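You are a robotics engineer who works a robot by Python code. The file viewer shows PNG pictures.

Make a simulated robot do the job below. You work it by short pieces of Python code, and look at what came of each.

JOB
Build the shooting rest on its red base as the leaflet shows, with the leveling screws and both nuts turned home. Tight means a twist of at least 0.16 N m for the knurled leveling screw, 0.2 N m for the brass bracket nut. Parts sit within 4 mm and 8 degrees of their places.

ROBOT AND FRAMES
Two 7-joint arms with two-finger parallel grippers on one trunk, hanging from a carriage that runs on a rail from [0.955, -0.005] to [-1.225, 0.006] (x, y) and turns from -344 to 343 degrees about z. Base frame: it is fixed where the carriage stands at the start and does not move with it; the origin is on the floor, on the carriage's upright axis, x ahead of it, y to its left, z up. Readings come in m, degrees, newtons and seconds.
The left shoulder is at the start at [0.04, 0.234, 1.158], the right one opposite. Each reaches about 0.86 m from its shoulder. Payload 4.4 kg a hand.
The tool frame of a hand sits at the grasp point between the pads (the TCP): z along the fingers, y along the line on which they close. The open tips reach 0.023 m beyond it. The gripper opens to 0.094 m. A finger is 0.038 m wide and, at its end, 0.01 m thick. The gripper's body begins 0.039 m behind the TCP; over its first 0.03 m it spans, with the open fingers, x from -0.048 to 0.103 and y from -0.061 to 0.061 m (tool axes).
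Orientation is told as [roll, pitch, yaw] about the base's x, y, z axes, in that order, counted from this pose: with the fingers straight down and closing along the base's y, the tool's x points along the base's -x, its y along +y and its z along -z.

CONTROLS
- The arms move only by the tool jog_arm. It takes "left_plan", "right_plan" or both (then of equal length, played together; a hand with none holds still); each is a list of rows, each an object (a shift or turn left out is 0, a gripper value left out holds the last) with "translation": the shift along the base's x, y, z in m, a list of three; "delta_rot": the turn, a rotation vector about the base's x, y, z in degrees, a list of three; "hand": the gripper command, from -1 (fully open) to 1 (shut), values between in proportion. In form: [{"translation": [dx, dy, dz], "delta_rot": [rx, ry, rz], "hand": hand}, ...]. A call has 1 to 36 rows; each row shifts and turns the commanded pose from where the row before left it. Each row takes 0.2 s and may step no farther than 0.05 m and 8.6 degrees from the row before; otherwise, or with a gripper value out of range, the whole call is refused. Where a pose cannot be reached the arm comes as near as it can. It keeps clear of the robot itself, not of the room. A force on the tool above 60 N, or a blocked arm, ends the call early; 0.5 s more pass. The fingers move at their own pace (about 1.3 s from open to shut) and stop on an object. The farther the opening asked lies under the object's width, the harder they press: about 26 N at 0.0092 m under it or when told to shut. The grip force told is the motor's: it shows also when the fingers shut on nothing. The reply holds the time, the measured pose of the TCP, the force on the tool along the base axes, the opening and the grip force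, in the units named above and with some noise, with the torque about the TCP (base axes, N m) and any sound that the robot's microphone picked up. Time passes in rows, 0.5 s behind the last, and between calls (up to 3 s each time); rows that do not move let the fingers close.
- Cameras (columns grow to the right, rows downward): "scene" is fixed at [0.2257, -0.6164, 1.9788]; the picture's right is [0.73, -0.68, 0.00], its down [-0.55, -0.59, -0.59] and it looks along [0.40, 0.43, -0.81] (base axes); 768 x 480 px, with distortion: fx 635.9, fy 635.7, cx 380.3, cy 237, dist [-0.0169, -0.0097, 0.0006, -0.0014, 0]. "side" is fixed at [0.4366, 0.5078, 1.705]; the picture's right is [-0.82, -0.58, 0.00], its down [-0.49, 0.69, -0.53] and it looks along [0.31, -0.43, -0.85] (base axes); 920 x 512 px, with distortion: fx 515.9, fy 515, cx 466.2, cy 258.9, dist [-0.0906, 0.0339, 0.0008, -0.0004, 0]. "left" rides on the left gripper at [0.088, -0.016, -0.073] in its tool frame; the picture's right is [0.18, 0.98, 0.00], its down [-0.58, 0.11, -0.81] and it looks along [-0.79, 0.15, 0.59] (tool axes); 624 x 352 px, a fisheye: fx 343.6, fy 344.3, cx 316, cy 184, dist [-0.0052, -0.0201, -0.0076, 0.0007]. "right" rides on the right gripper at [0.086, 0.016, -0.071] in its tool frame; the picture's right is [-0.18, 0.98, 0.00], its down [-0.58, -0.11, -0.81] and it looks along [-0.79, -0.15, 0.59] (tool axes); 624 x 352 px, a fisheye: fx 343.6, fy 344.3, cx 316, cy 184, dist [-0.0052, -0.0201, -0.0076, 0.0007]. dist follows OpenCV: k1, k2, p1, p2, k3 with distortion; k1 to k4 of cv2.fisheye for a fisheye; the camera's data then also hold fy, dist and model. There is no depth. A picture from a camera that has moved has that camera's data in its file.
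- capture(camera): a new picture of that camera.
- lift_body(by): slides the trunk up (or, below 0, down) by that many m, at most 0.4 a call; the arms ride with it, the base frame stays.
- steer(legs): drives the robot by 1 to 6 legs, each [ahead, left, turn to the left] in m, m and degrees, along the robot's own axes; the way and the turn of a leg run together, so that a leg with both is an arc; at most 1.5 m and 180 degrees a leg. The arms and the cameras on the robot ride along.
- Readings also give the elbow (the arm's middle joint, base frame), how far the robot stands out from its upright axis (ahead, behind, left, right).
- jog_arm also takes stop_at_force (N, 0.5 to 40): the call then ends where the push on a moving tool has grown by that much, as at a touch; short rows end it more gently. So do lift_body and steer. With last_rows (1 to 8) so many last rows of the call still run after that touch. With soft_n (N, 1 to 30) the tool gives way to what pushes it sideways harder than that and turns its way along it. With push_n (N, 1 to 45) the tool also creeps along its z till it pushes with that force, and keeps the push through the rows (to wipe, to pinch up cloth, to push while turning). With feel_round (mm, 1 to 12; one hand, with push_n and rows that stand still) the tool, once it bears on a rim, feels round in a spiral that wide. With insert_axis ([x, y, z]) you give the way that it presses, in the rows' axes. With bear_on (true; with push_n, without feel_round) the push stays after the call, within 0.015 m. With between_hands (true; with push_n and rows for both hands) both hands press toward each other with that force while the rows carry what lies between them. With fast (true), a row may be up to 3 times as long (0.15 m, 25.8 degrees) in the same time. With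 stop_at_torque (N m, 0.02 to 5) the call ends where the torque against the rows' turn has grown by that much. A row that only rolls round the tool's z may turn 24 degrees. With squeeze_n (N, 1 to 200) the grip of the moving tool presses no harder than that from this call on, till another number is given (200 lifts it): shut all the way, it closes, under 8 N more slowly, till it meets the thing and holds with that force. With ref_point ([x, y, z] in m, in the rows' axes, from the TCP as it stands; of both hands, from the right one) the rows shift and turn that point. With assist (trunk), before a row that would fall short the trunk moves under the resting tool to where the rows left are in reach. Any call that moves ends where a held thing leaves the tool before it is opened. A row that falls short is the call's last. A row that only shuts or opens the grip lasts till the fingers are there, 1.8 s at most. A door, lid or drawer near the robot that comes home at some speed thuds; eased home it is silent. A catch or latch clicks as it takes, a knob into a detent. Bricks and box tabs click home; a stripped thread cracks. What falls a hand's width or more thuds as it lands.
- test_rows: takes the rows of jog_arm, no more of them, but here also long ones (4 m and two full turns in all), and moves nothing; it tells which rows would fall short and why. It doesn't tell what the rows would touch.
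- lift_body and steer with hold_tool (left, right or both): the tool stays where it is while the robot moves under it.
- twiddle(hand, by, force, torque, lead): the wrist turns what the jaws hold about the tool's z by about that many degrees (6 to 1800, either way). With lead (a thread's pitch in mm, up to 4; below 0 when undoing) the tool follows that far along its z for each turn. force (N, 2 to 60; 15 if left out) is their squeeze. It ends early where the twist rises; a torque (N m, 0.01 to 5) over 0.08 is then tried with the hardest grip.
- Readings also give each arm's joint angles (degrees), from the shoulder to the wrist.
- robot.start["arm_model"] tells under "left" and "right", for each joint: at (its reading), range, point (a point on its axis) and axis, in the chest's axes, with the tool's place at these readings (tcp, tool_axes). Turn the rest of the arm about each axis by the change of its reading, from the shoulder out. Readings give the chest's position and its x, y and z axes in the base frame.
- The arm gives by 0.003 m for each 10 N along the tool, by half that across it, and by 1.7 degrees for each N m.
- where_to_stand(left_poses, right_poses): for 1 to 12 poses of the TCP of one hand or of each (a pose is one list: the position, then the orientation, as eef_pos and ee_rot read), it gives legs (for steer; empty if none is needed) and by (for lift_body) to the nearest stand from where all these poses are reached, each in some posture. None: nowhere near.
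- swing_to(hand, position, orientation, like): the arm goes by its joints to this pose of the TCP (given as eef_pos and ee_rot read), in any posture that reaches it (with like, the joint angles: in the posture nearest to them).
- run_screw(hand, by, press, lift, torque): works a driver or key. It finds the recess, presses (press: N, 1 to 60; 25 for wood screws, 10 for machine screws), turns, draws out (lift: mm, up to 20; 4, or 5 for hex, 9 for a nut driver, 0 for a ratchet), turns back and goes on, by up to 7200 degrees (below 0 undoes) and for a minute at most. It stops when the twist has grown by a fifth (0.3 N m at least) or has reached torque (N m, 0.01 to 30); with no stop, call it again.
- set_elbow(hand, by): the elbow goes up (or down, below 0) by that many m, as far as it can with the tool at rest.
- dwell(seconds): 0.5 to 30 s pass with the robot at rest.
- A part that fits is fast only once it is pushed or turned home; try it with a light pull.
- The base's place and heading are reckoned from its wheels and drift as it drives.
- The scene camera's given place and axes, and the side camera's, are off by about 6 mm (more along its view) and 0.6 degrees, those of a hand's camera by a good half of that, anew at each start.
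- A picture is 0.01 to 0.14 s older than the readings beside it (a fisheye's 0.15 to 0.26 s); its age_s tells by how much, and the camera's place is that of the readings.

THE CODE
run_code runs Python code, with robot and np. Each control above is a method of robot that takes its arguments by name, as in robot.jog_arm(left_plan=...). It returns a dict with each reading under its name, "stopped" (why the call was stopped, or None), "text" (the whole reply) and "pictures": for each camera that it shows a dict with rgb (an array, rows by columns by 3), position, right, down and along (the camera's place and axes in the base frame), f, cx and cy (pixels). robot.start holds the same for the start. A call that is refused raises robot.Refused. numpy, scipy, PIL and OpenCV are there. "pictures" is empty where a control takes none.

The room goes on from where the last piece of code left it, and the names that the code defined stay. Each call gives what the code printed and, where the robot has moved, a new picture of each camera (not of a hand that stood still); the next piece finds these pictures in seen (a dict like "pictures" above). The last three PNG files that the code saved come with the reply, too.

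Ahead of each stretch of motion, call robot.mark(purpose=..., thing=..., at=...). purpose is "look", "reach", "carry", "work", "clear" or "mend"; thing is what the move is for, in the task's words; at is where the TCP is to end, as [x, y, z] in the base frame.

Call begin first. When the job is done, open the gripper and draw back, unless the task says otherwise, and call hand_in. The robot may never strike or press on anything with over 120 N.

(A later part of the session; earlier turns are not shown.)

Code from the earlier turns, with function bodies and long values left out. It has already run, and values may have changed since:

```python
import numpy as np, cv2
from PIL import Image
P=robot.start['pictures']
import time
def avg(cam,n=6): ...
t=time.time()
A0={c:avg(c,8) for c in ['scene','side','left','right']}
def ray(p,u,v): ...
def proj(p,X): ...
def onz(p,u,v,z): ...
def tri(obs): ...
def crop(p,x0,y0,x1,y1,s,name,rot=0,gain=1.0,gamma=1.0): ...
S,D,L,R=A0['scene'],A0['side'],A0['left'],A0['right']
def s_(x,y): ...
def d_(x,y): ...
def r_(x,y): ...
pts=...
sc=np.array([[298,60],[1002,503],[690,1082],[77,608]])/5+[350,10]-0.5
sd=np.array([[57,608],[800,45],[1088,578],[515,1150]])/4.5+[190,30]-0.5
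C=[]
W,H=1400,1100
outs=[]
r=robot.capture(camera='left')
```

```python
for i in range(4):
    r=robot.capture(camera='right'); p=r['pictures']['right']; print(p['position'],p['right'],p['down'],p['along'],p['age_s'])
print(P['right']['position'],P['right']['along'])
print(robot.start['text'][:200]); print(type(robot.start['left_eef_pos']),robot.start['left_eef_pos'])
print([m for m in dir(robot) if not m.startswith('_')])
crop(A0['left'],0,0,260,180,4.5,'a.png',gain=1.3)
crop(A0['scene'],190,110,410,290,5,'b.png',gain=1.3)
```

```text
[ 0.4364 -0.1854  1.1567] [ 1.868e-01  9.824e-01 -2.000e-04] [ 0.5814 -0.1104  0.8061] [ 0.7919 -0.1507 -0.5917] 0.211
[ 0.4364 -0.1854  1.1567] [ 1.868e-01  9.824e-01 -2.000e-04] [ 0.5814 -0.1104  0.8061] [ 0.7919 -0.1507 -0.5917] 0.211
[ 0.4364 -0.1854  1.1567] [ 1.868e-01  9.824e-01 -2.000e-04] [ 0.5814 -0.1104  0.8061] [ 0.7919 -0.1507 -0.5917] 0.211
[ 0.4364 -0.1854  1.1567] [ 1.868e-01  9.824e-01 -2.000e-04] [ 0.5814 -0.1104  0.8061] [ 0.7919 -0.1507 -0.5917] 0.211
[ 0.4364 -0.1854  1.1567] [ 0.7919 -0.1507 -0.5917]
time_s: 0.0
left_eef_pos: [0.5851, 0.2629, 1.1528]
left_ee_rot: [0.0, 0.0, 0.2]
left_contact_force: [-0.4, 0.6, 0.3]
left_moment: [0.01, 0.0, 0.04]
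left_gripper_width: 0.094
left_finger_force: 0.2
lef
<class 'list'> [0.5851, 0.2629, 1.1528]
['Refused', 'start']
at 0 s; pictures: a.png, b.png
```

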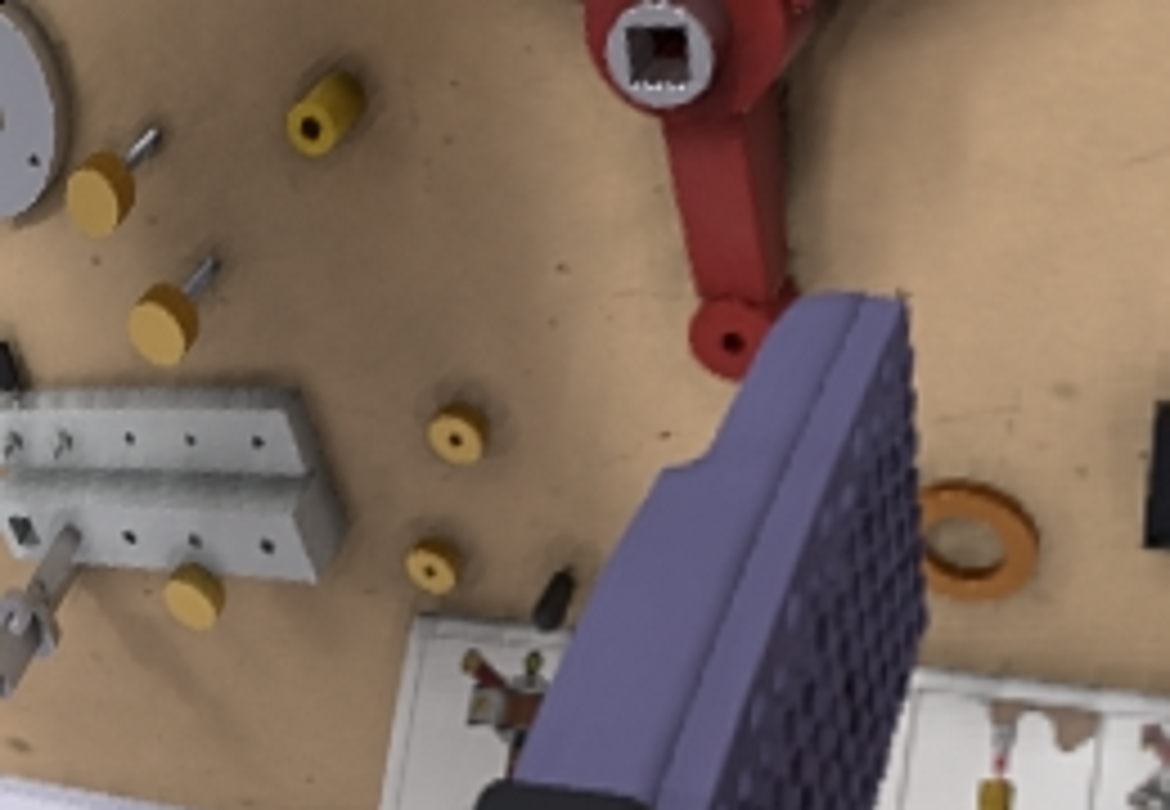

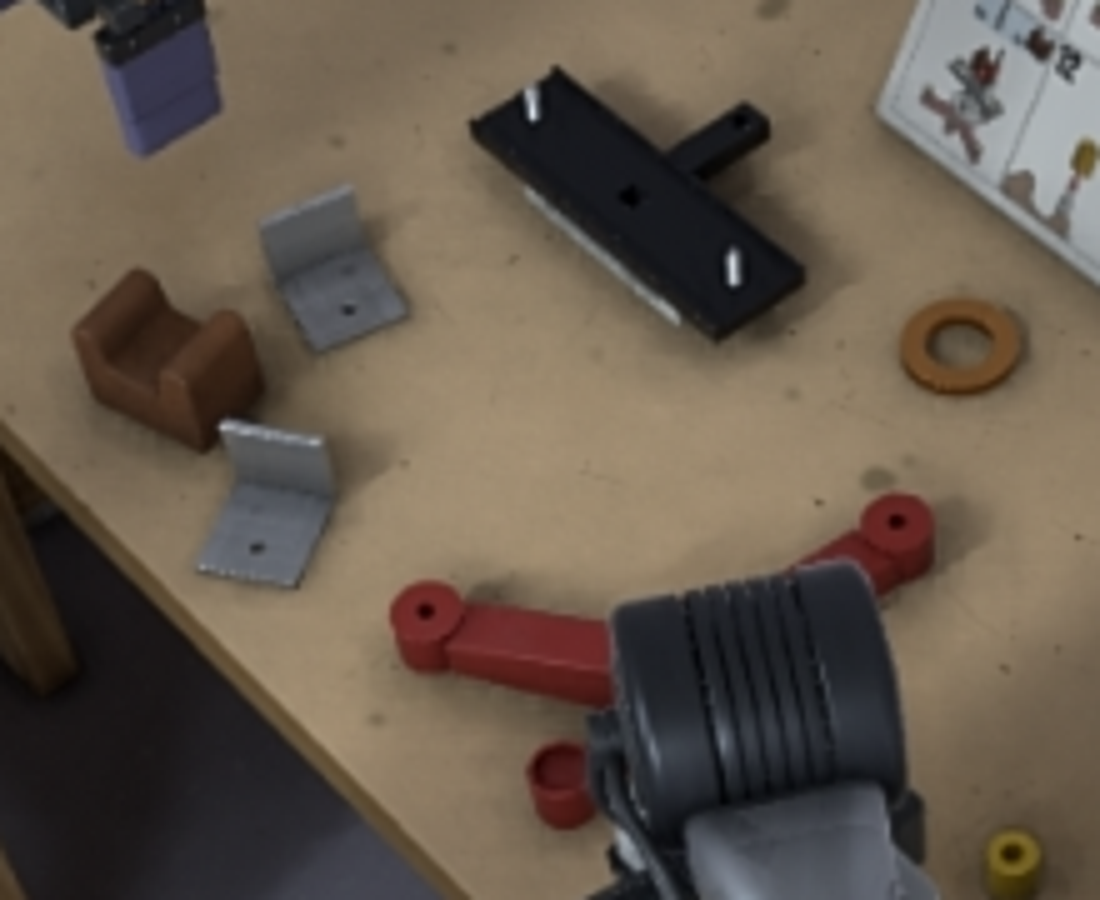

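```python
from scipy.optimize import least_squares
from scipy.spatial.transform import Rotation as Rot
def l_(x,y): return (L,0+x/4.5-0.5,0+y/4.5-0.5)
def l2(x,y): return (L,200+x/4-0.5,0+y/4-0.5)
def s2(x,y): return (S,190+x/5-0.5,110+y/5-0.5)
def r2(x,y): return (R,420+x/5-0.5,0+y/5-0.5)
def d2(x,y): return (D,280+x/4.5-0.5,220+y/4.5-0.5)
pts['screwA'].append(l_(93,202)); pts['screwB'].append(l_(157,331)); pts['screwC'].append(l_(191,602))
pts['wheel h1'].append(l_(34,160)); pts['nut2'].append(l_(430,571))
pts['rackh1'].append(l_(267,546)); pts['rackh2'].append(l_(195,540)); pts['rackh3'].append(l_(130,537))
pts['rackl1'].append(l_(258,442)); pts['rackl3'].append(l_(129,439)); pts['racksq'].append(l_(22,528))
pts.update({
'nut1':[s_(117,237),l_(455,440)],
'cap':[s2(1012,853),l_(310,128),r2(42,499)],
'legF':[s2(897,521),l_(732,341),r2(522,683),d2(737,124)],
'legL':[s2(425,610),r2(949,193)],
'legR':[d_(656,1030),r2(286,156)],
'cup':[s2(563,767),r2(671,133)],
'sleeve':[l_(659,53),r2(675,441)],
'ring':[s2(961,341),d2(454,150),r2(590,819)],
'platehole':[s2(629,196),d2(301,476),l2(468,462),r2(981,724)],
'platepin':[s2(741,119),d2(179,383),l2(435,588)],
'studR':[s2(734,252),d2(420,319),l2(263,468),r2(870,779)],
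'studL':[s2(530,90),d2(160,602),l2(663,528)],
'br1hole':[s2(348,310),d2(477,797),l2(708,160)],
'br1c1':[s2(318,350),d2(549,819),l2(702,88)],
'br1c2':[s2(408,313),d2(475,729),l2(635,191)],
'br1t1':[s2(261,225),d2(418,878),l2(860,211)],
'br1t2':[s2(351,188),d2(346,787),l2(781,312)],
'br2hole':[s2(257,548),d2(859,786)],
'br2c1':[s2(199,568),d2(902,849)],
'br2c2':[s2(296,583),d2(905,728)],
'br2t1':[s2(222,425),d2(757,812)],
'br2t2':[s2(324,439),d2(763,692)],
'lfBL':[(S,*sc[3]),(D,*sd[3])],
'lfBR':[(S,*sc[2]),(D,*sd[2]),l_(415,617)],
'lfTL':[(S,*sc[0]),(D,*sd[0])],
'lfTR':[(S,*sc[1]),(D,*sd[1])],
})
def adj(p,x):
    # x: translation in cam axes (3), rotation vector in cam axes (3)
    Rm=np.array([p['right'],p['down'],p['along']]).T
    U,_,Vt=np.linalg.svd(Rm); Rm=U@Vt
    q=dict(p); q['position']=np.array(p['position'])+Rm@x[:3]
    Rn=Rm@Rot.from_rotvec(x[3:]).as_matrix()
    q['right'],q['down'],q['along']=Rn.T
    return q
cams=[S,D,L,R]; names=list(pts)
X0=np.array([tri(pts[k])[0] for k in names])
sig=np.array([[.005]*3+[.008]*3]*2+[[.003]*3+[.004]*3]*2)
def res(x):
    cs=[adj(c,x[6*i:6*i+6]) for i,c in enumerate(cams)]
    X=x[24:].reshape(-1,3); o=[]
    for j,k in enumerate(names):
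        for p,u,v in pts[k]:
            i=[n for n,c in enumerate(cams) if c is p][0]
            o.extend((proj(cs[i],X[j])-[u,v])/0.3)
    o.extend((x[:24]/sig.ravel()))
    return np.array(o)
sol=least_squares(res,np.r_[np.zeros(24),X0.ravel()],loss='soft_l1')
print(np.round(sol.x[:24].reshape(4,6)*[1e3,1e3,1e3,57.3,57.3,57.3],2), np.sqrt(np.mean(res(sol.x)**2))*.3)
CAL={n:sol.x[6*i:6*i+6] for i,n in enumerate(['scene','side','left','right'])}
W0=dict(zip(names,sol.x[24:].reshape(-1,3)))
for k in names: print(k,W0[k].round(4))
```

```text
[[ 9.17  1.35  0.78 -0.18 -0.9   0.42]
 [-4.07  3.06  1.99 -0.08 -0.37  0.28]
 [-0.86  2.55 -0.05 -0.03 -0.01 -0.47]
 [ 0.27 -2.28 -4.11 -0.12 -0.06  0.03]] 0.18737797945247744
wheel c [ 0.7085 -0.299   0.8047]
wheel h1 [ 0.7369 -0.2664  0.8059]
wheel h2 [ 0.6661 -0.2908  0.8046]
wheel h3 [ 0.7223 -0.3403  0.8054]
level [ 0.6738 -0.3982  0.8091]
washer1 [ 0.7076 -0.393   0.7946]
washer2 [ 0.6594 -0.1335  0.7956]
screwA [ 0.7414 -0.1958  0.8391]
screwB [ 0.8052 -0.1812  0.8388]
screwC [ 0.9618 -0.2316  0.8379]
nut2 [ 0.9632 -0.104   0.8065]
rackh1 [ 0.9332 -0.176   0.827 ]
rackh2 [ 0.9329 -0.2222  0.8269]
rackh3 [ 0.9332 -0.2688  0.8266]
rackl1 [ 0.8895 -0.1756  0.8084]
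rackl3 [ 0.889  -0.2608  0.8084]
racksq [ 0.9318 -0.3549  0.8265]
ramtop [ 0.9817 -0.3681  0.8998]
nut1 [ 0.8849 -0.0678  0.807 ]
cap [ 0.7329 -0.0922  0.8165]
legF [0.815  0.0712 0.8254]
legL [0.6261 0.1813 0.8246]
legR [ 0.6269 -0.0374  0.824 ]
cup [0.6187 0.0726 0.8223]
sleeve [0.6893 0.0713 0.8578]
ring [0.9247 0.1464 0.8018]
platehole [0.859  0.3153 0.8256]
platepin [0.9299 0.3147 0.8295]
studR [0.859  0.2364 0.8449]
studL [0.8594 0.3935 0.8455]
br1hole [0.7209 0.3737 0.8001]
br1c1 [0.6936 0.3635 0.7991]
br1c2 [0.7405 0.3524 0.7988]
br1t1 [0.7067 0.4169 0.8387]
br1t2 [0.753  0.4055 0.839 ]
br2hole [0.6002 0.2826 0.7995]
br2c1 [0.5728 0.2931 0.7978]
br2c2 [0.5995 0.2526 0.8002]
br2t1 [0.6187 0.323  0.8395]
br2t2 [0.6458 0.2834 0.8392]
lfBL [1.0026 0.2942 0.8022]
lfBR [ 1.0028 -0.1293  0.799 ]
lfTL [1.154  0.2906 1.0623]
lfTR [ 1.1487 -0.1306  1.0632]
at 0 s; pictures: none, as the robot has not moved
```

```python
R0=np.diag([-1.,1.,-1.])
def Rtool(rpy): return Rot.from_euler('xyz',rpy,degrees=True).as_matrix()@R0
def rpy_of(Rm): return Rot.from_matrix(Rm@R0.T).as_euler('xyz',degrees=True)
st=robot.start
for h,p in (('left',L),('right',R)):
    Rt=Rtool(st[h+'_ee_rot']); t=np.array(st[h+'_eef_pos'])
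    print(h,Rt.T@(p['position']-t),(Rt.T@np.array([p['right'],p['down'],p['along']]).T).T.round(4))
def overlay(p,segs,name,box=None,s=2,gain=1.2,gamma=1.0,marks=(),grid=0):
    a=255*(np.clip(np.asarray(p['rgb']).astype(float)*gain,0,255)/255)**gamma
    H_,W_=a.shape[:2]
    x0,y0,x1,y1=box or (0,0,W_,H_)
    im=np.array(Image.fromarray(a.astype(np.uint8)).crop((x0,y0,x1,y1)).resize((int((x1-x0)*s),int((y1-y0)*s)),Image.BICUBIC))
    for sg in segs:
        uv=(np.atleast_2d(proj(p,sg))+0.5-[x0,y0])*s-0.5
        if len(uv)==1: cv2.drawMarker(im,tuple(int(round(c)) for c in uv[0]),(0,255,255),cv2.MARKER_CROSS,10,1)
        else: cv2.polylines(im,[(uv*16).astype(np.int32)],False,(0,255,0),1,cv2.LINE_AA,4)
    if name: Image.fromarray(im).save(name)
    return im
def poly(*P_,n=12):
    P_=np.array(P_,float); return np.concatenate([np.linspace(P_[i],P_[i+1],n) for i in range(len(P_)-1)])
for h,p,nm in (('left',L,'a.png'),('right',R,'b.png')):
    Rt=Rtool(st[h+'_ee_rot']); t=np.array(st[h+'_eef_pos']); segs=[]
    for y in (-.047,.047):
        segs.append(poly([.019,y,-.023],[.019,y,.023],[-.019,y,.023],[-.019,y,-.023])@Rt.T+t)
        segs.append(poly([.019,y,.023],[.019,y+np.sign(y)*.01,.023])@Rt.T+t)
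    overlay(adj(p,CAL[h]),segs,nm,box=(80,40,560,280),s=2.5,gain=1.6)
```

```text
left [ 0.08575149 -0.01460076 -0.0724    ] [[ 1.824e-01  9.832e-01 -7.000e-04]
 [-5.828e-01  1.076e-01 -8.054e-01]
 [-7.919e-01  1.472e-01  5.927e-01]]
right [ 0.0855535   0.01675092 -0.07105079] [[-1.851e-01  9.827e-01 -1.000e-04]
 [-5.802e-01 -1.094e-01 -8.071e-01]
 [-7.932e-01 -1.493e-01  5.903e-01]]
at 0 s; pictures: a.png, b.png
```

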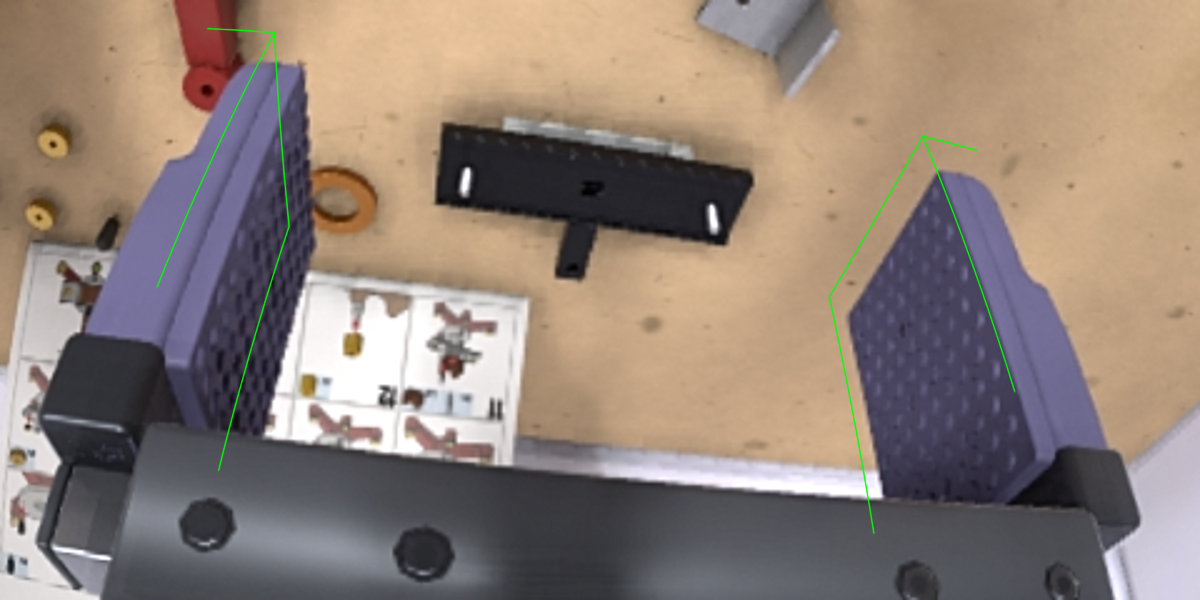

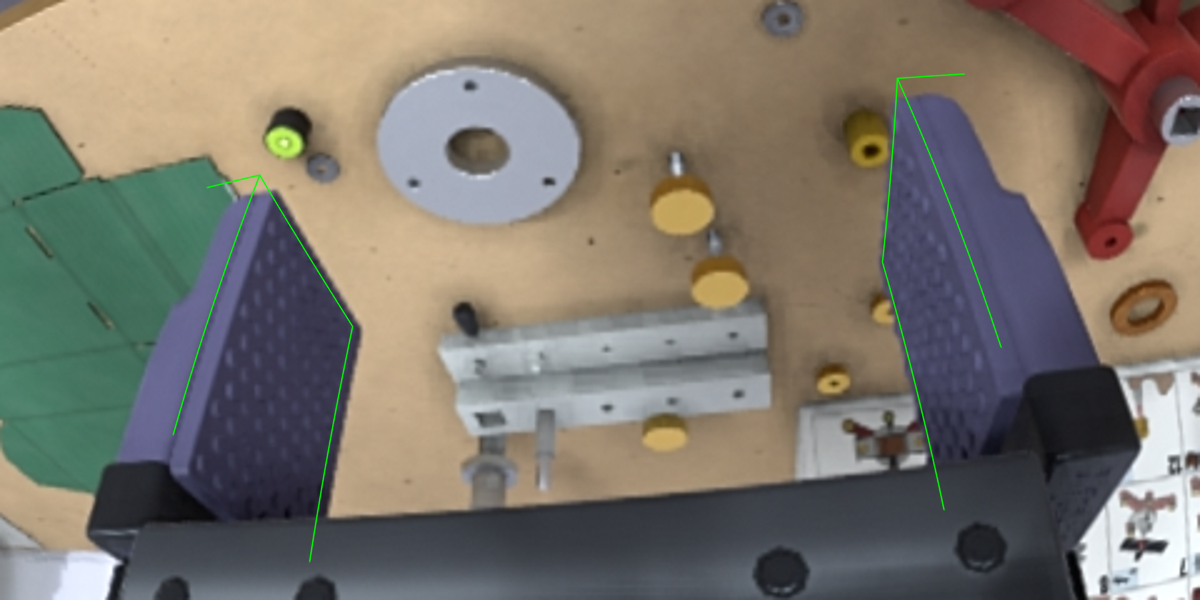

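```python
AM=robot.start['arm_model']
def fk(h,q,chest=np.array([0,0,1.158])):
    m=AM[h]; T=np.eye(3); t=np.zeros(3); ptsj=[]
    for i in range(7):
        a=np.array(m['axis'][i]);a=a/np.linalg.norm(a); p=np.array(m['point'][i])
        ptsj.append(T@p+t+chest)
        Ri=Rot.from_rotvec(a*np.radians(q[i]-m['at'][i])).as_matrix()
        t=T@(p-Ri@p)+t; T=T@Ri
    return T@np.array(m['tcp'])+t+chest, T@np.array(m['tool_axes']).T, np.array(ptsj)
def ik(h,pos,Rm,q0,chest):
    rg=np.array(AM[h]['range']); q0=np.clip(np.array(q0,float),rg[:,0]+1e-3,rg[:,1]-1e-3)
    def f(q):
        p,Rr,_=fk(h,q,chest)
        return np.r_[(p-pos)*1000,Rot.from_matrix(Rr@Rm.T).as_rotvec()*300,(q-q0)*0.003]
    s=least_squares(f,q0,bounds=(rg[:,0],rg[:,1]))
    return s.x,np.linalg.norm(f(s.x)[:6])
def ikpath(h,q0,chest,pos,yaw,yaw0=0):
    p0,_,_=fk(h,q0,chest); q=np.array(q0,float)
    for s in np.linspace(0,1,6)[1:]:
        q,e=ik(h,p0+(np.array(pos)-p0)*s,Rtool([0,0,yaw0+(yaw-yaw0)*s]),q,chest)
    return q,e
ch=np.array([0.33,0,1.158])
for h,nm,pos,yaw in [('right','level',[.674,-.398,.825],0),('right','cup',[.619,.072,.85],0),('right','cup',[.619,.072,.85],-30),('right','screwA',[.741,-.196,.85],0),('right','screwC',[.962,-.232,.85],-30),
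  ('right','legR',[.627,-.037,.88],0),('right','legF',[.815,.071,.88],0),('left','legL',[.626,.181,.88],0),('right','legL',[.626,.181,.88],0),('left','screwB',[.805,-.181,.85],0),('right','ram',[.982,-.368,.89],-30),('right','handle',[.985,-.055,.83],-30),
  ('left','ring',[.925,.146,.818],30),('left','br2',[.63,.30,.85],30),('left','br2up',[.63,.30,1.0],30),('left','wheel',[.7085,-.23,.818],270),('right','wheel',[.7085,-.37,.818],-270),('left','wheel2',[.689,.14,.89],270),('right','wheel2',[.689,.0,.89],-270)]:
    q,e=ikpath(h,AM[h]['at'],ch,pos,yaw); print(h,nm,yaw,q.round(0),round(e,1),fk(h,q,ch)[2][3].round(2))
print(robot.where_to_stand(left_poses=[[.925,.146,.818,0,0,30],[.63,.30,.85,0,0,30],[.63,.30,1.0,0,0,30],[.626,.181,.88,0,0,0]],right_poses=[[.982,-.368,.89,0,0,-30],[.985,-.055,.83,0,0,-30],[.619,.072,.85,0,0,0],[.674,-.398,.825,0,0,0]])['text'])
```

```text
right level 0 [  67.   81.  -97.  124. -111.   68. -132.] 0.0 [ 0.45 -0.6   1.12]
right cup 0 [  70.    5.  -99.  117. -113.   90.  -67.] 0.0 [ 0.72 -0.24  1.02]
right cup -30 [  68.    6.  -98.  117. -113.   92.  -37.] 0.0 [ 0.72 -0.24  1.02]
right screwA 0 [  71.   49.  -93.  121. -110.   82. -106.] 0.0 [ 0.62 -0.5   1.07]
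right screwC -30 [  75.   32.  -89.   70.  -99.   80. -111.] 0.0 [ 0.69 -0.41  1.07]
right legR 0 [  72.   23.  -96.  132. -111.   91.  -71.] 0.0 [ 0.71 -0.35  1.04]
right legF 0 [  77.    6.  -93.   87. -102.   85.  -99.] 0.0 [ 0.74 -0.24  1.07]
left legL 0 [  69.   51.  -94.  143. -114.   88.  -88.] 0.0 [0.61 0.51 1.06]
right legL 0 [  75.  -11.  -97.   99. -106.   89.  -68.] 0.0 [ 0.72 -0.13  1.06]
left screwB 0 [  74.  -11.  -94.   67. -104.   83. -100.] 0.0 [0.72 0.13 1.06]
right ram -30 [  79.   40.  -87.   61.  -96.   82. -129.] 0.0 [ 0.67 -0.45  1.1 ]
right handle -30 [  75.    7.  -90.   50. -100.   79. -107.] 0.0 [ 0.73 -0.25  1.06]
left ring 30 [  72.   27.  -89.   76. -104.   79.  -99.] 0.0 [0.7  0.37 1.05]
left br2 30 [  66.   73.  -96.  139. -117.   77.  -81.] 0.0 [0.49 0.58 1.1 ]
left br2up 30 [ 141.   68. -147.  144.  -85.   71.  -84.] 10.1 [0.49 0.57 1.26]
left wheel 270 [  50.  -18.  -76.   73. -135.  100.  172.] 0.0 [0.64 0.09 0.94]
right wheel -270 [  60.   74.  -88.  120. -111.   72.  140.] 0.0 [ 0.49 -0.58  1.09]
left wheel2 270 [  51.   39.  -66.  131. -115.  106.  172.] 0.0 [0.62 0.45 0.97]
right wheel2 -270 [  46.   15.  -64.  118. -126.  115.  172.] 21.9 [ 0.64 -0.3   0.91]
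legs: [[0.3691, -0.0019, 0.0], [0.0, 0.0, 15.0]]
by: -0.1
at 0 s; pictures: scene, side
```

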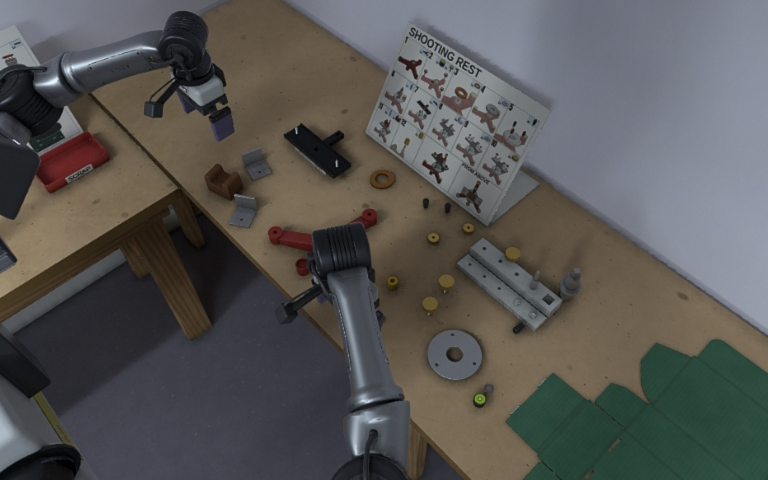

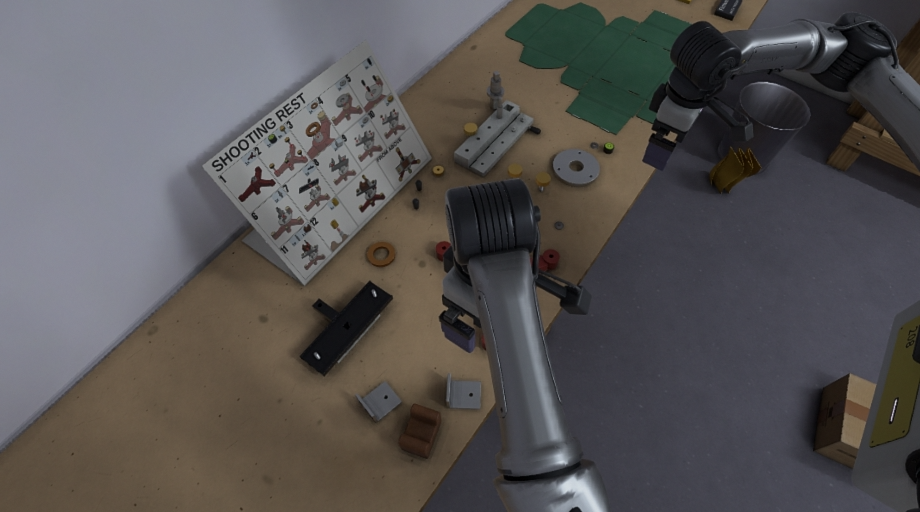

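```python
LOG=[]
def show(r,hs=('left','right')):
    print('t',r.get('time_s'),'stopped:',r['stopped'])
    for h in hs:
        if h+'_eef_pos' in r: print(' ',h,r[h+'_eef_pos'],r[h+'_ee_rot'],'F',r.get(h+'_contact_force'),'M',r.get(h+'_moment'),'w',r.get(h+'_gripper_width'),'gf',r.get(h+'_finger_force'),'q',r.get(h+'_joint angles'))
    known=('time_s','left_','right_','trunk travel','robot x','stands out','chest ')
    ex=[l for l in r['text'].split('\n') if not l.startswith(known)]
    if ex: print('  ',' | '.join(ex))
robot.mark(purpose='reach',thing='bubble level',at=[0.674,-0.398,0.83])
r=robot.steer(legs=[[0.28,0,0]]); LOG.append(r); last=r
print(r['text']); print(r['pictures'].keys())
```

```text
time_s: 2.3
left_eef_pos: [0.8725, 0.2584, 1.1535]
left_ee_rot: [0.0, -0.1, -0.3]
left_contact_force: [0.3, -0.8, -0.3]
left_moment: [0.0, -0.01, 0.01]
left_gripper_width: 0.094
left_finger_force: 0.1
left_joint angles: [99.5, 40.5, -79.3, 82.5, -84.8, 107.6, -136.5]
left_elbow: [0.6257, 0.4508, 1.214]
right_eef_pos: [0.8073, -0.2072, 1.0849]
right_ee_rot: [0.0, -0.1, -0.5]
right_contact_force: [-0.1, 0.5, 0.3]
right_moment: [-0.01, -0.01, 0.03]
right_gripper_width: 0.094
right_finger_force: 0.0
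right_joint angles: [94.0, 42.4, -81.1, 101.8, -84.6, 100.7, -119.8]
right_elbow: [0.6183, -0.4666, 1.1846]
trunk travel left (down, up): [-0.375, 0.395]
robot x, y, heading: [0.2851, -0.0053, -0.3]
stands out: [0.64, 0.094, 0.531, 0.537]
chest position: [0.2858, -0.0016, 1.1578]
chest axes: [[1.0, -0.0066, 0.0004], [0.0066, 1.0, 0.0], [-0.0004, 0.0, 1.0]]
dict_keys([])
at 2 s; pictures: scene, right, left, side
```

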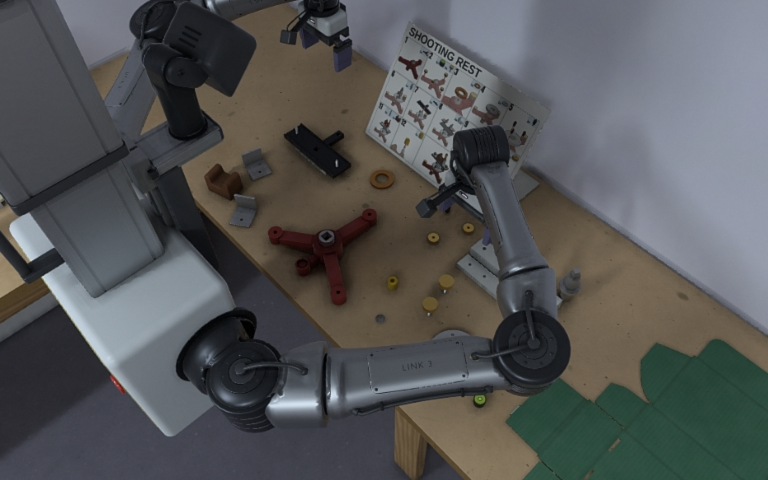

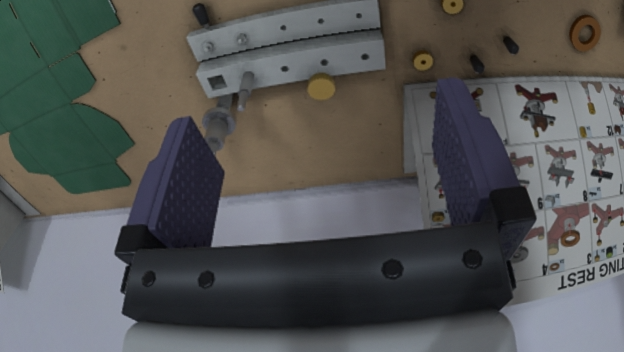

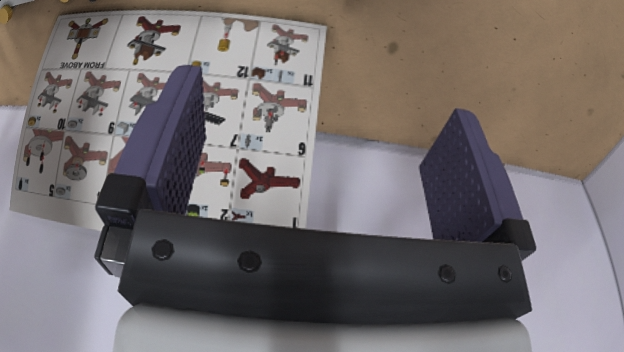

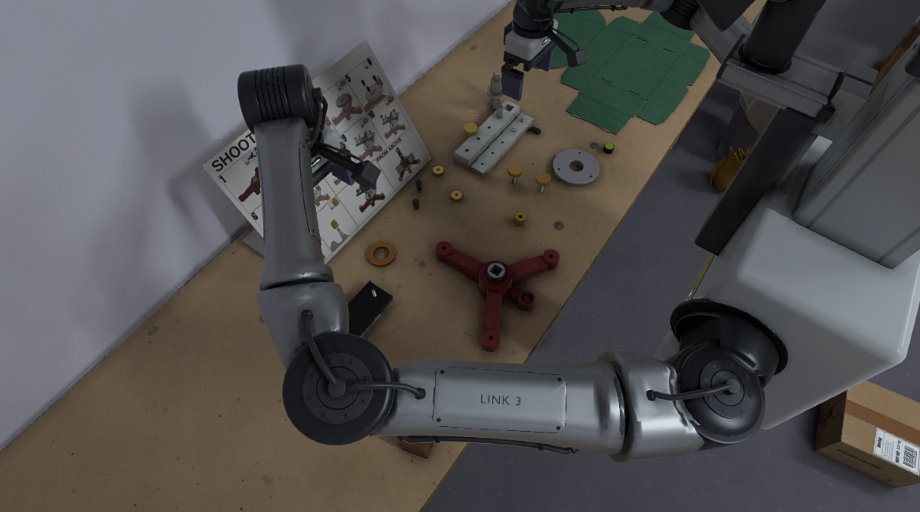

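```python
A1={c:avg(c,5) for c in ['scene','side','left','right']}
def mount(r,h,p):
    Rt=Rtool(r[h+'_ee_rot']); t=np.array(r[h+'_eef_pos'])
    return Rt.T@(p['position']-t),(Rt.T@np.array([p['right'],p['down'],p['along']]).T).T.round(4)
for h in ('left','right'): print(h,*mount(last,h,A1[h]), A1[h]['position']-A0[h]['position'])
def leaf(p,u0,u1,v0,v1,W,H):
    TL,TR,BR,BL=[W0[k] for k in ('lfTL','lfTR','lfBR','lfBL')]
    u,v=np.meshgrid(np.linspace(u0,u1,W),np.linspace(v0,v1,H)); u=u[...,None];v=v[...,None]
    X=(TL*(1-u)+TR*u)*(1-v)+(BL*(1-u)+BR*u)*v
    uv=proj(p,X.reshape(-1,3)).reshape(H,W,2).astype(np.float32)
    a=cv2.remap(p['rgb'].astype(np.float32),uv[...,0],uv[...,1],cv2.INTER_LANCZOS4)
    a=a+0.6*(a-cv2.GaussianBlur(a,(0,0),5))
    return np.clip(a*240/np.percentile(a,90),0,255).astype(np.uint8)
Image.fromarray(leaf(adj(A1['left'],CAL['left']),0.35,1,0.05,1,1100,1250)).save('a.png')
Image.fromarray(leaf(adj(A1['right'],CAL['right']),0.0,0.8,0.05,1,1200,1100)).save('b.png')
crop(A1['right'],170,0,540,160,3.5,'c.png',gain=1.6)
```

```text
left [ 0.08689726 -0.01505585 -0.07175177] [[ 1.845e-01  9.828e-01  1.000e-04]
 [-5.830e-01  1.095e-01 -8.050e-01]
 [-7.912e-01  1.486e-01  5.933e-01]] [ 2.86e-01 -4.20e-03 -1.00e-04]
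right [ 0.08611526  0.01584801 -0.07245041] [[-1.827e-01  9.831e-01  3.000e-04]
 [-5.836e-01 -1.082e-01 -8.049e-01]
 [-7.913e-01 -1.473e-01  5.935e-01]] [ 0.2848 -0.0052  0.0005]
at 2 s; pictures: a.png, b.png, c.png
```

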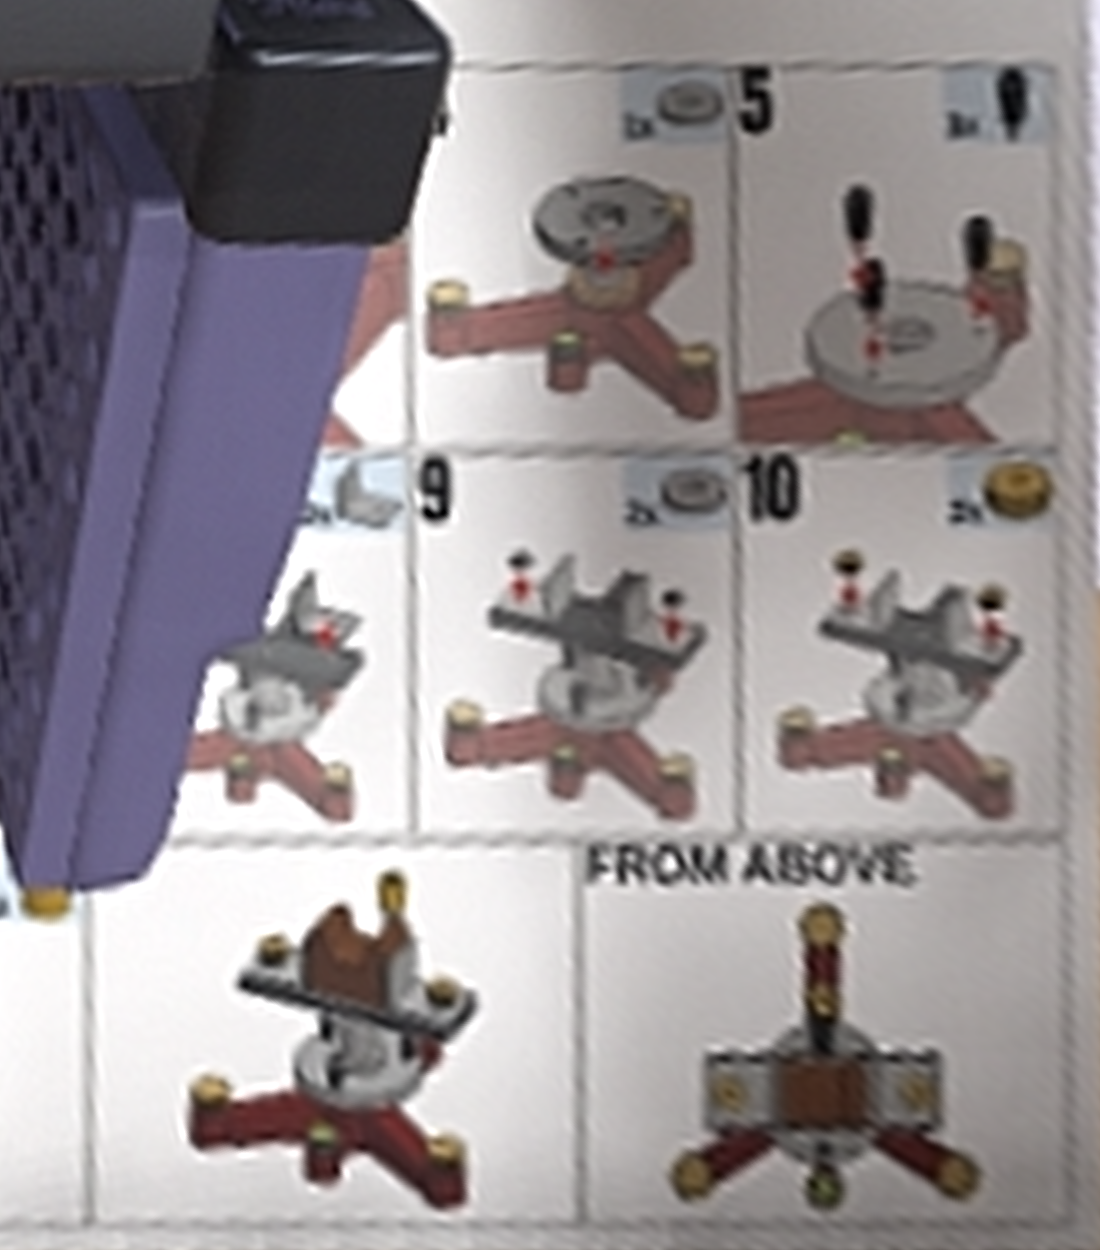

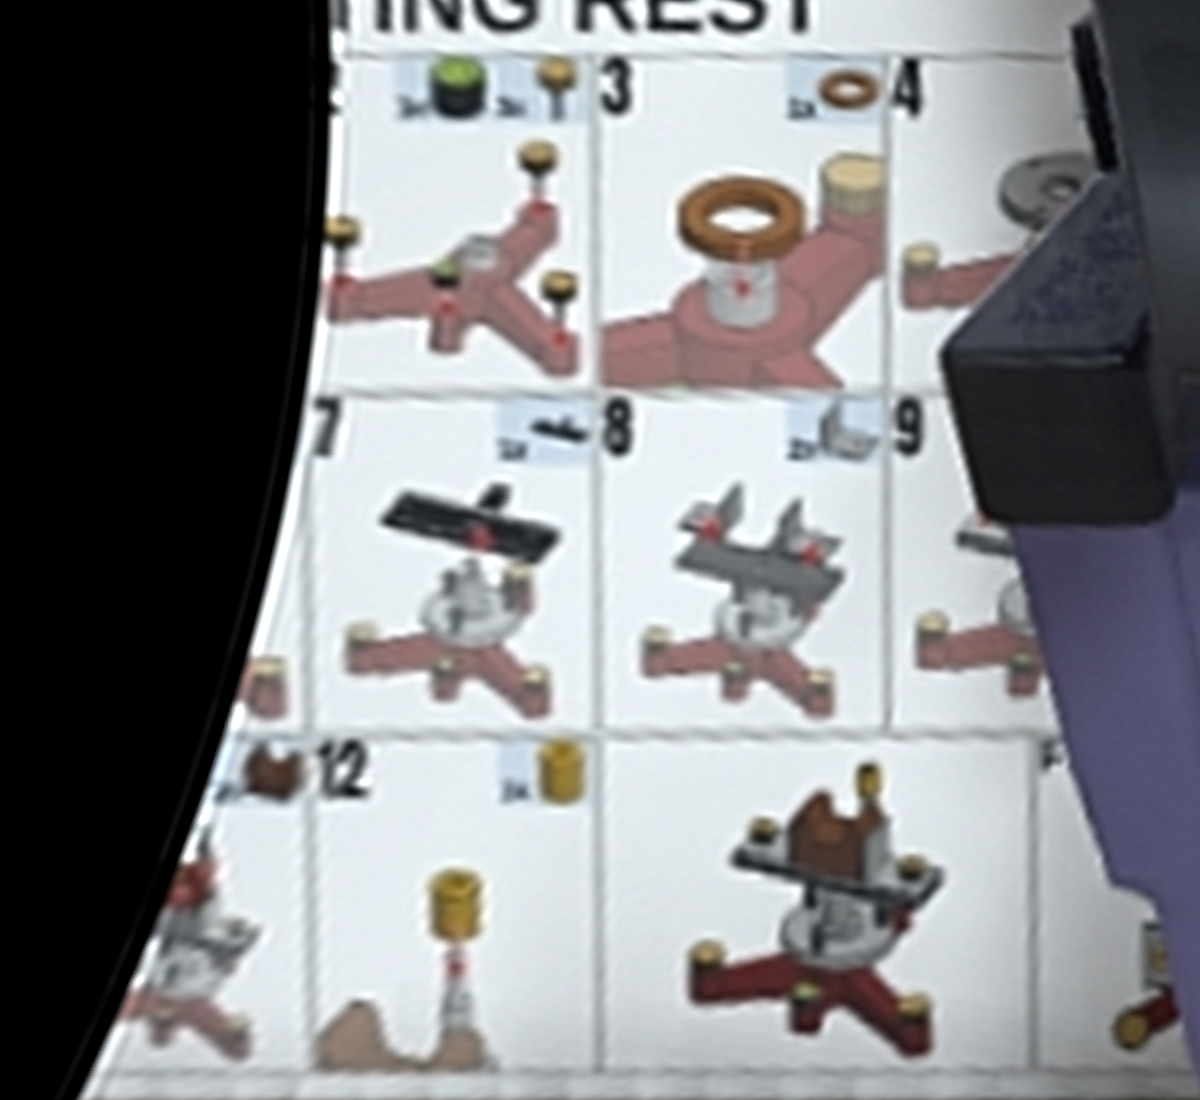

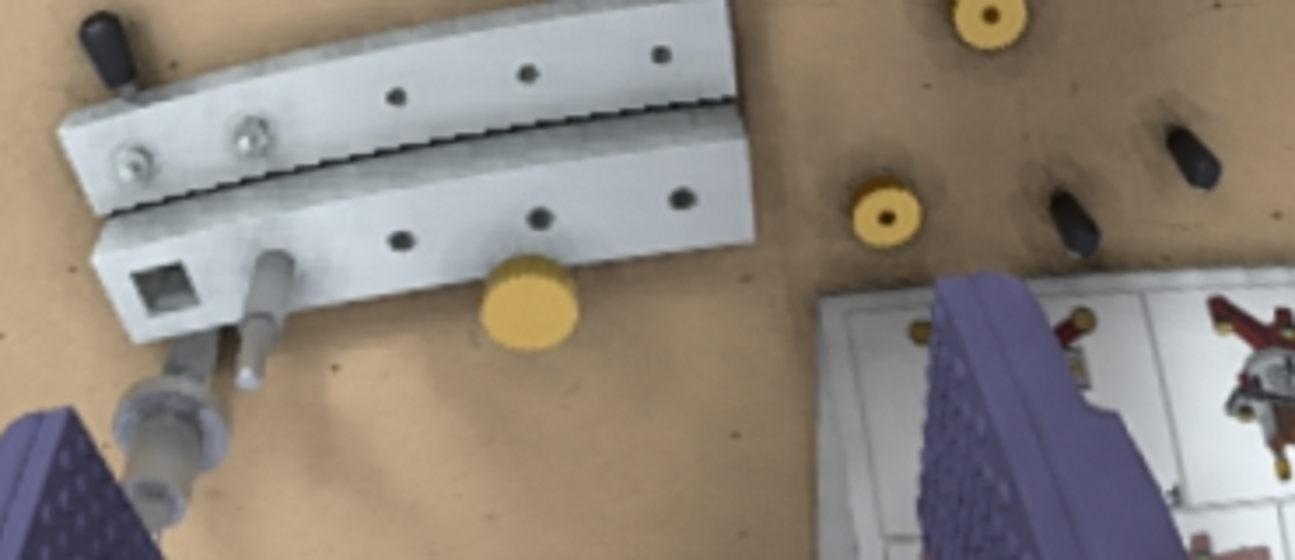

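```python
from scipy import ndimage as ndi
from scipy.spatial import cKDTree
from scipy.sparse import lil_matrix
ZT=0.794
def rect(p,z,x0,x1,y0,y1,res):
    xs=np.arange(x1,x0,-res); ys=np.arange(y1,y0,-res)
    Y,X=np.meshgrid(ys,xs); P3=np.stack([X,Y,np.full_like(X,z)],-1).reshape(-1,3)
    uv=proj(p,P3).reshape(len(xs),len(ys),2).astype(np.float32)
    dv=P3-p['position']; dist=np.linalg.norm(dv,axis=1); cosv=(dv@p['along'])/dist
    ok=(cosv>0.55).reshape(X.shape)&(uv[...,0]>2)&(uv[...,0]<p['rgb'].shape[1]-3)&(uv[...,1]>2)&(uv[...,1]<p['rgb'].shape[0]-3)
    a=cv2.remap(np.asarray(p['rgb']).astype(np.float32),uv[...,0],uv[...,1],cv2.INTER_CUBIC)
    foot=(dist/p['f']/np.maximum(-dv[:,2]/dist,.05)).reshape(X.shape)
    return a,ok,X,Y,foot
def specks(p,thr=0.022):
    res=0.0007
    a,ok,X,Y,foot=rect(p,ZT,0.57,1.24,-0.62,0.62,res)
    ok&=foot<0.0034
    a=np.maximum(a,1); b=cv2.GaussianBlur(a,(0,0),2.0)
    c1=np.log(b[...,0]/b[...,1]); c2=np.log(b[...,2]/b[...,1]); lum=np.log(b.mean(2))
    cand=ok&(c1>0.08)&(c1<0.3)&(c2<-0.12)&(c2>-0.45)
    if cand.sum()<100: return np.zeros((0,3))
    m1,m2,ml=np.median(c1[cand]),np.median(c2[cand]),np.median(lum[cand])
    m=ok&(abs(c1-m1)<0.07)&(abs(c2-m2)<0.11)&(lum>ml-0.9)
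    m=ndi.distance_transform_edt(m)>10
    g=np.log(a.mean(2)); d=cv2.GaussianBlur(g,(0,0),2.0)-cv2.GaussianBlur(g,(0,0),4.5)
    mn=(d==ndi.minimum_filter(d,13))&(d<-thr)&m
    out=[]
    for i,j in zip(*np.nonzero(mn)):
        w=d[i-2:i+3,j-2:j+3]
        yy,xx=np.mgrid[-2:3,-2:3]; Am=np.stack([yy**2,xx**2,yy*xx,yy,xx,np.ones_like(xx)],-1).reshape(-1,6)
        c=np.linalg.lstsq(Am,w.ravel(),rcond=None)[0]; Hs=np.array([[2*c[0],c[2]],[c[2],2*c[1]]])
        ev=np.linalg.eigvalsh(Hs)
        if ev[0]<0.25*ev[1]: continue
        o=-np.linalg.solve(Hs,c[3:5])
        if abs(o).max()>1: continue
        u,v=proj(p,[X[i,j]-o[0]*res,Y[i,j]-o[1]*res,ZT]); out.append([u,v,-d[i,j]])
    return np.array(out).reshape(-1,3)
VIEWS=[]
def addview(cam,p,stand=1,tag='',rd=None):
    v=dict(cam=cam,p=p,stand=stand,tag=tag,rd=rd,dx=np.zeros(6))
    v['f']=specks(adj(p,CAL[cam])); VIEWS.append(v); return v
t=time.time()
for c in A0: addview(c,A0[c],0,'start')
for c in A1: addview(c,A1[c],1,'drive')
print(time.time()-t,[(v['cam'],len(v['f'])) for v in VIEWS])
import matplotlib
```

```text
Traceback (most recent call last):
  File "code11", line 44, in <module>
    for c in A0: addview(c,A0[c],0,'start')
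                 ~~~~~~~^^^^^^^^^^^^^^^^^^^
  File "code11", line 42, in addview
    v['f']=specks(adj(p,CAL[cam])); VIEWS.append(v); return v
           ~~~~~~^^^^^^^^^^^^^^^^^
  File "code11", line 32, in specks
    c=np.linalg.lstsq(Am,w.ravel(),rcond=None)[0]; Hs=np.array([[2*c[0],c[2]],[c[2],2*c[1]]])
      ~~~~~~~~~~~~~~~^^^^^^^^^^^^^^^^^^^^^^^^^
numpy.linalg.LinAlgError: Incompatible dimensions
at 2 s; pictures: none, as the robot has not moved
```

```python
def specks(p,thr=0.018):
    res=0.0007
    a,ok,X,Y,foot=rect(p,ZT,0.57,1.24,-0.62,0.62,res)
    ok&=foot<0.0034; ok[:1]=0;ok[-1:]=0;ok[:,:1]=0;ok[:,-1:]=0
    a=np.maximum(a,1); b=cv2.GaussianBlur(a,(0,0),3.0)
    c1=np.log(b[...,0]/b[...,1]); c2=np.log(b[...,2]/b[...,1]); lum=np.log(b.mean(2))
    cand=ok&(c1>0.08)&(c1<0.3)&(c2<-0.12)&(c2>-0.45)
    if cand.sum()<100: return np.zeros((0,3))
    m1,m2,ml=np.median(c1[cand]),np.median(c2[cand]),np.median(lum[cand])
    m=ok&(abs(c1-m1)<0.07)&(abs(c2-m2)<0.11)&(lum>ml-0.9)
    m=ndi.distance_transform_edt(m)>10
    g=np.log(a.mean(2)); d=cv2.GaussianBlur(g,(0,0),2.0)-cv2.GaussianBlur(g,(0,0),4.5)
    mn=(d==ndi.minimum_filter(d,13))&(d<-thr)&m
    out=[]
    yy,xx=np.mgrid[-2:3,-2:3]; Am=np.stack([yy**2,xx**2,yy*xx,yy,xx,np.ones_like(xx)],-1).reshape(-1,6)
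    for i,j in zip(*np.nonzero(mn)):
        w=d[i-2:i+3,j-2:j+3]
        c=np.linalg.lstsq(Am,w.ravel(),rcond=None)[0]; Hs=np.array([[2*c[0],c[2]],[c[2],2*c[1]]])
        ev=np.linalg.eigvalsh(Hs)
        if ev[0]<0.25*ev[1]: continue
        o=-np.linalg.solve(Hs,c[3:5])
        if abs(o).max()>1: continue
        u,v=proj(p,[X[i,j]-o[0]*res,Y[i,j]-o[1]*res,ZT]); out.append([u,v,-d[i,j]])
    return np.array(out).reshape(-1,3)
VIEWS=[]
t=time.time()
for c in A0: addview(c,A0[c],0,'start')
for c in A1: addview(c,A1[c],1,'drive')
print(time.time()-t,[(v['cam'],len(v['f'])) for v in VIEWS])
im=np.full((700,1260,3),255,np.uint8)
cols=[(0,0,0),(120,120,120),(255,0,0),(0,0,255),(0,0,0),(120,120,120),(255,140,0),(0,190,0)]
for v,c in zip(VIEWS,cols):
    q=adj(v['p'],CAL[v['cam']])
    for u,w,s in v['f']:
        X=onz(q,u,w,ZT); cv2.circle(im,(int((0.63-X[1])*1000),int((1.25-X[0])*1000)),2,c,1)
Image.fromarray(im).save('a.png')
```

```text
9.489041805267334 [('scene', 133), ('side', 162), ('left', 84), ('right', 37), ('scene', 119), ('side', 161), ('left', 31), ('right', 54)]
at 2 s; pictures: a.png
```

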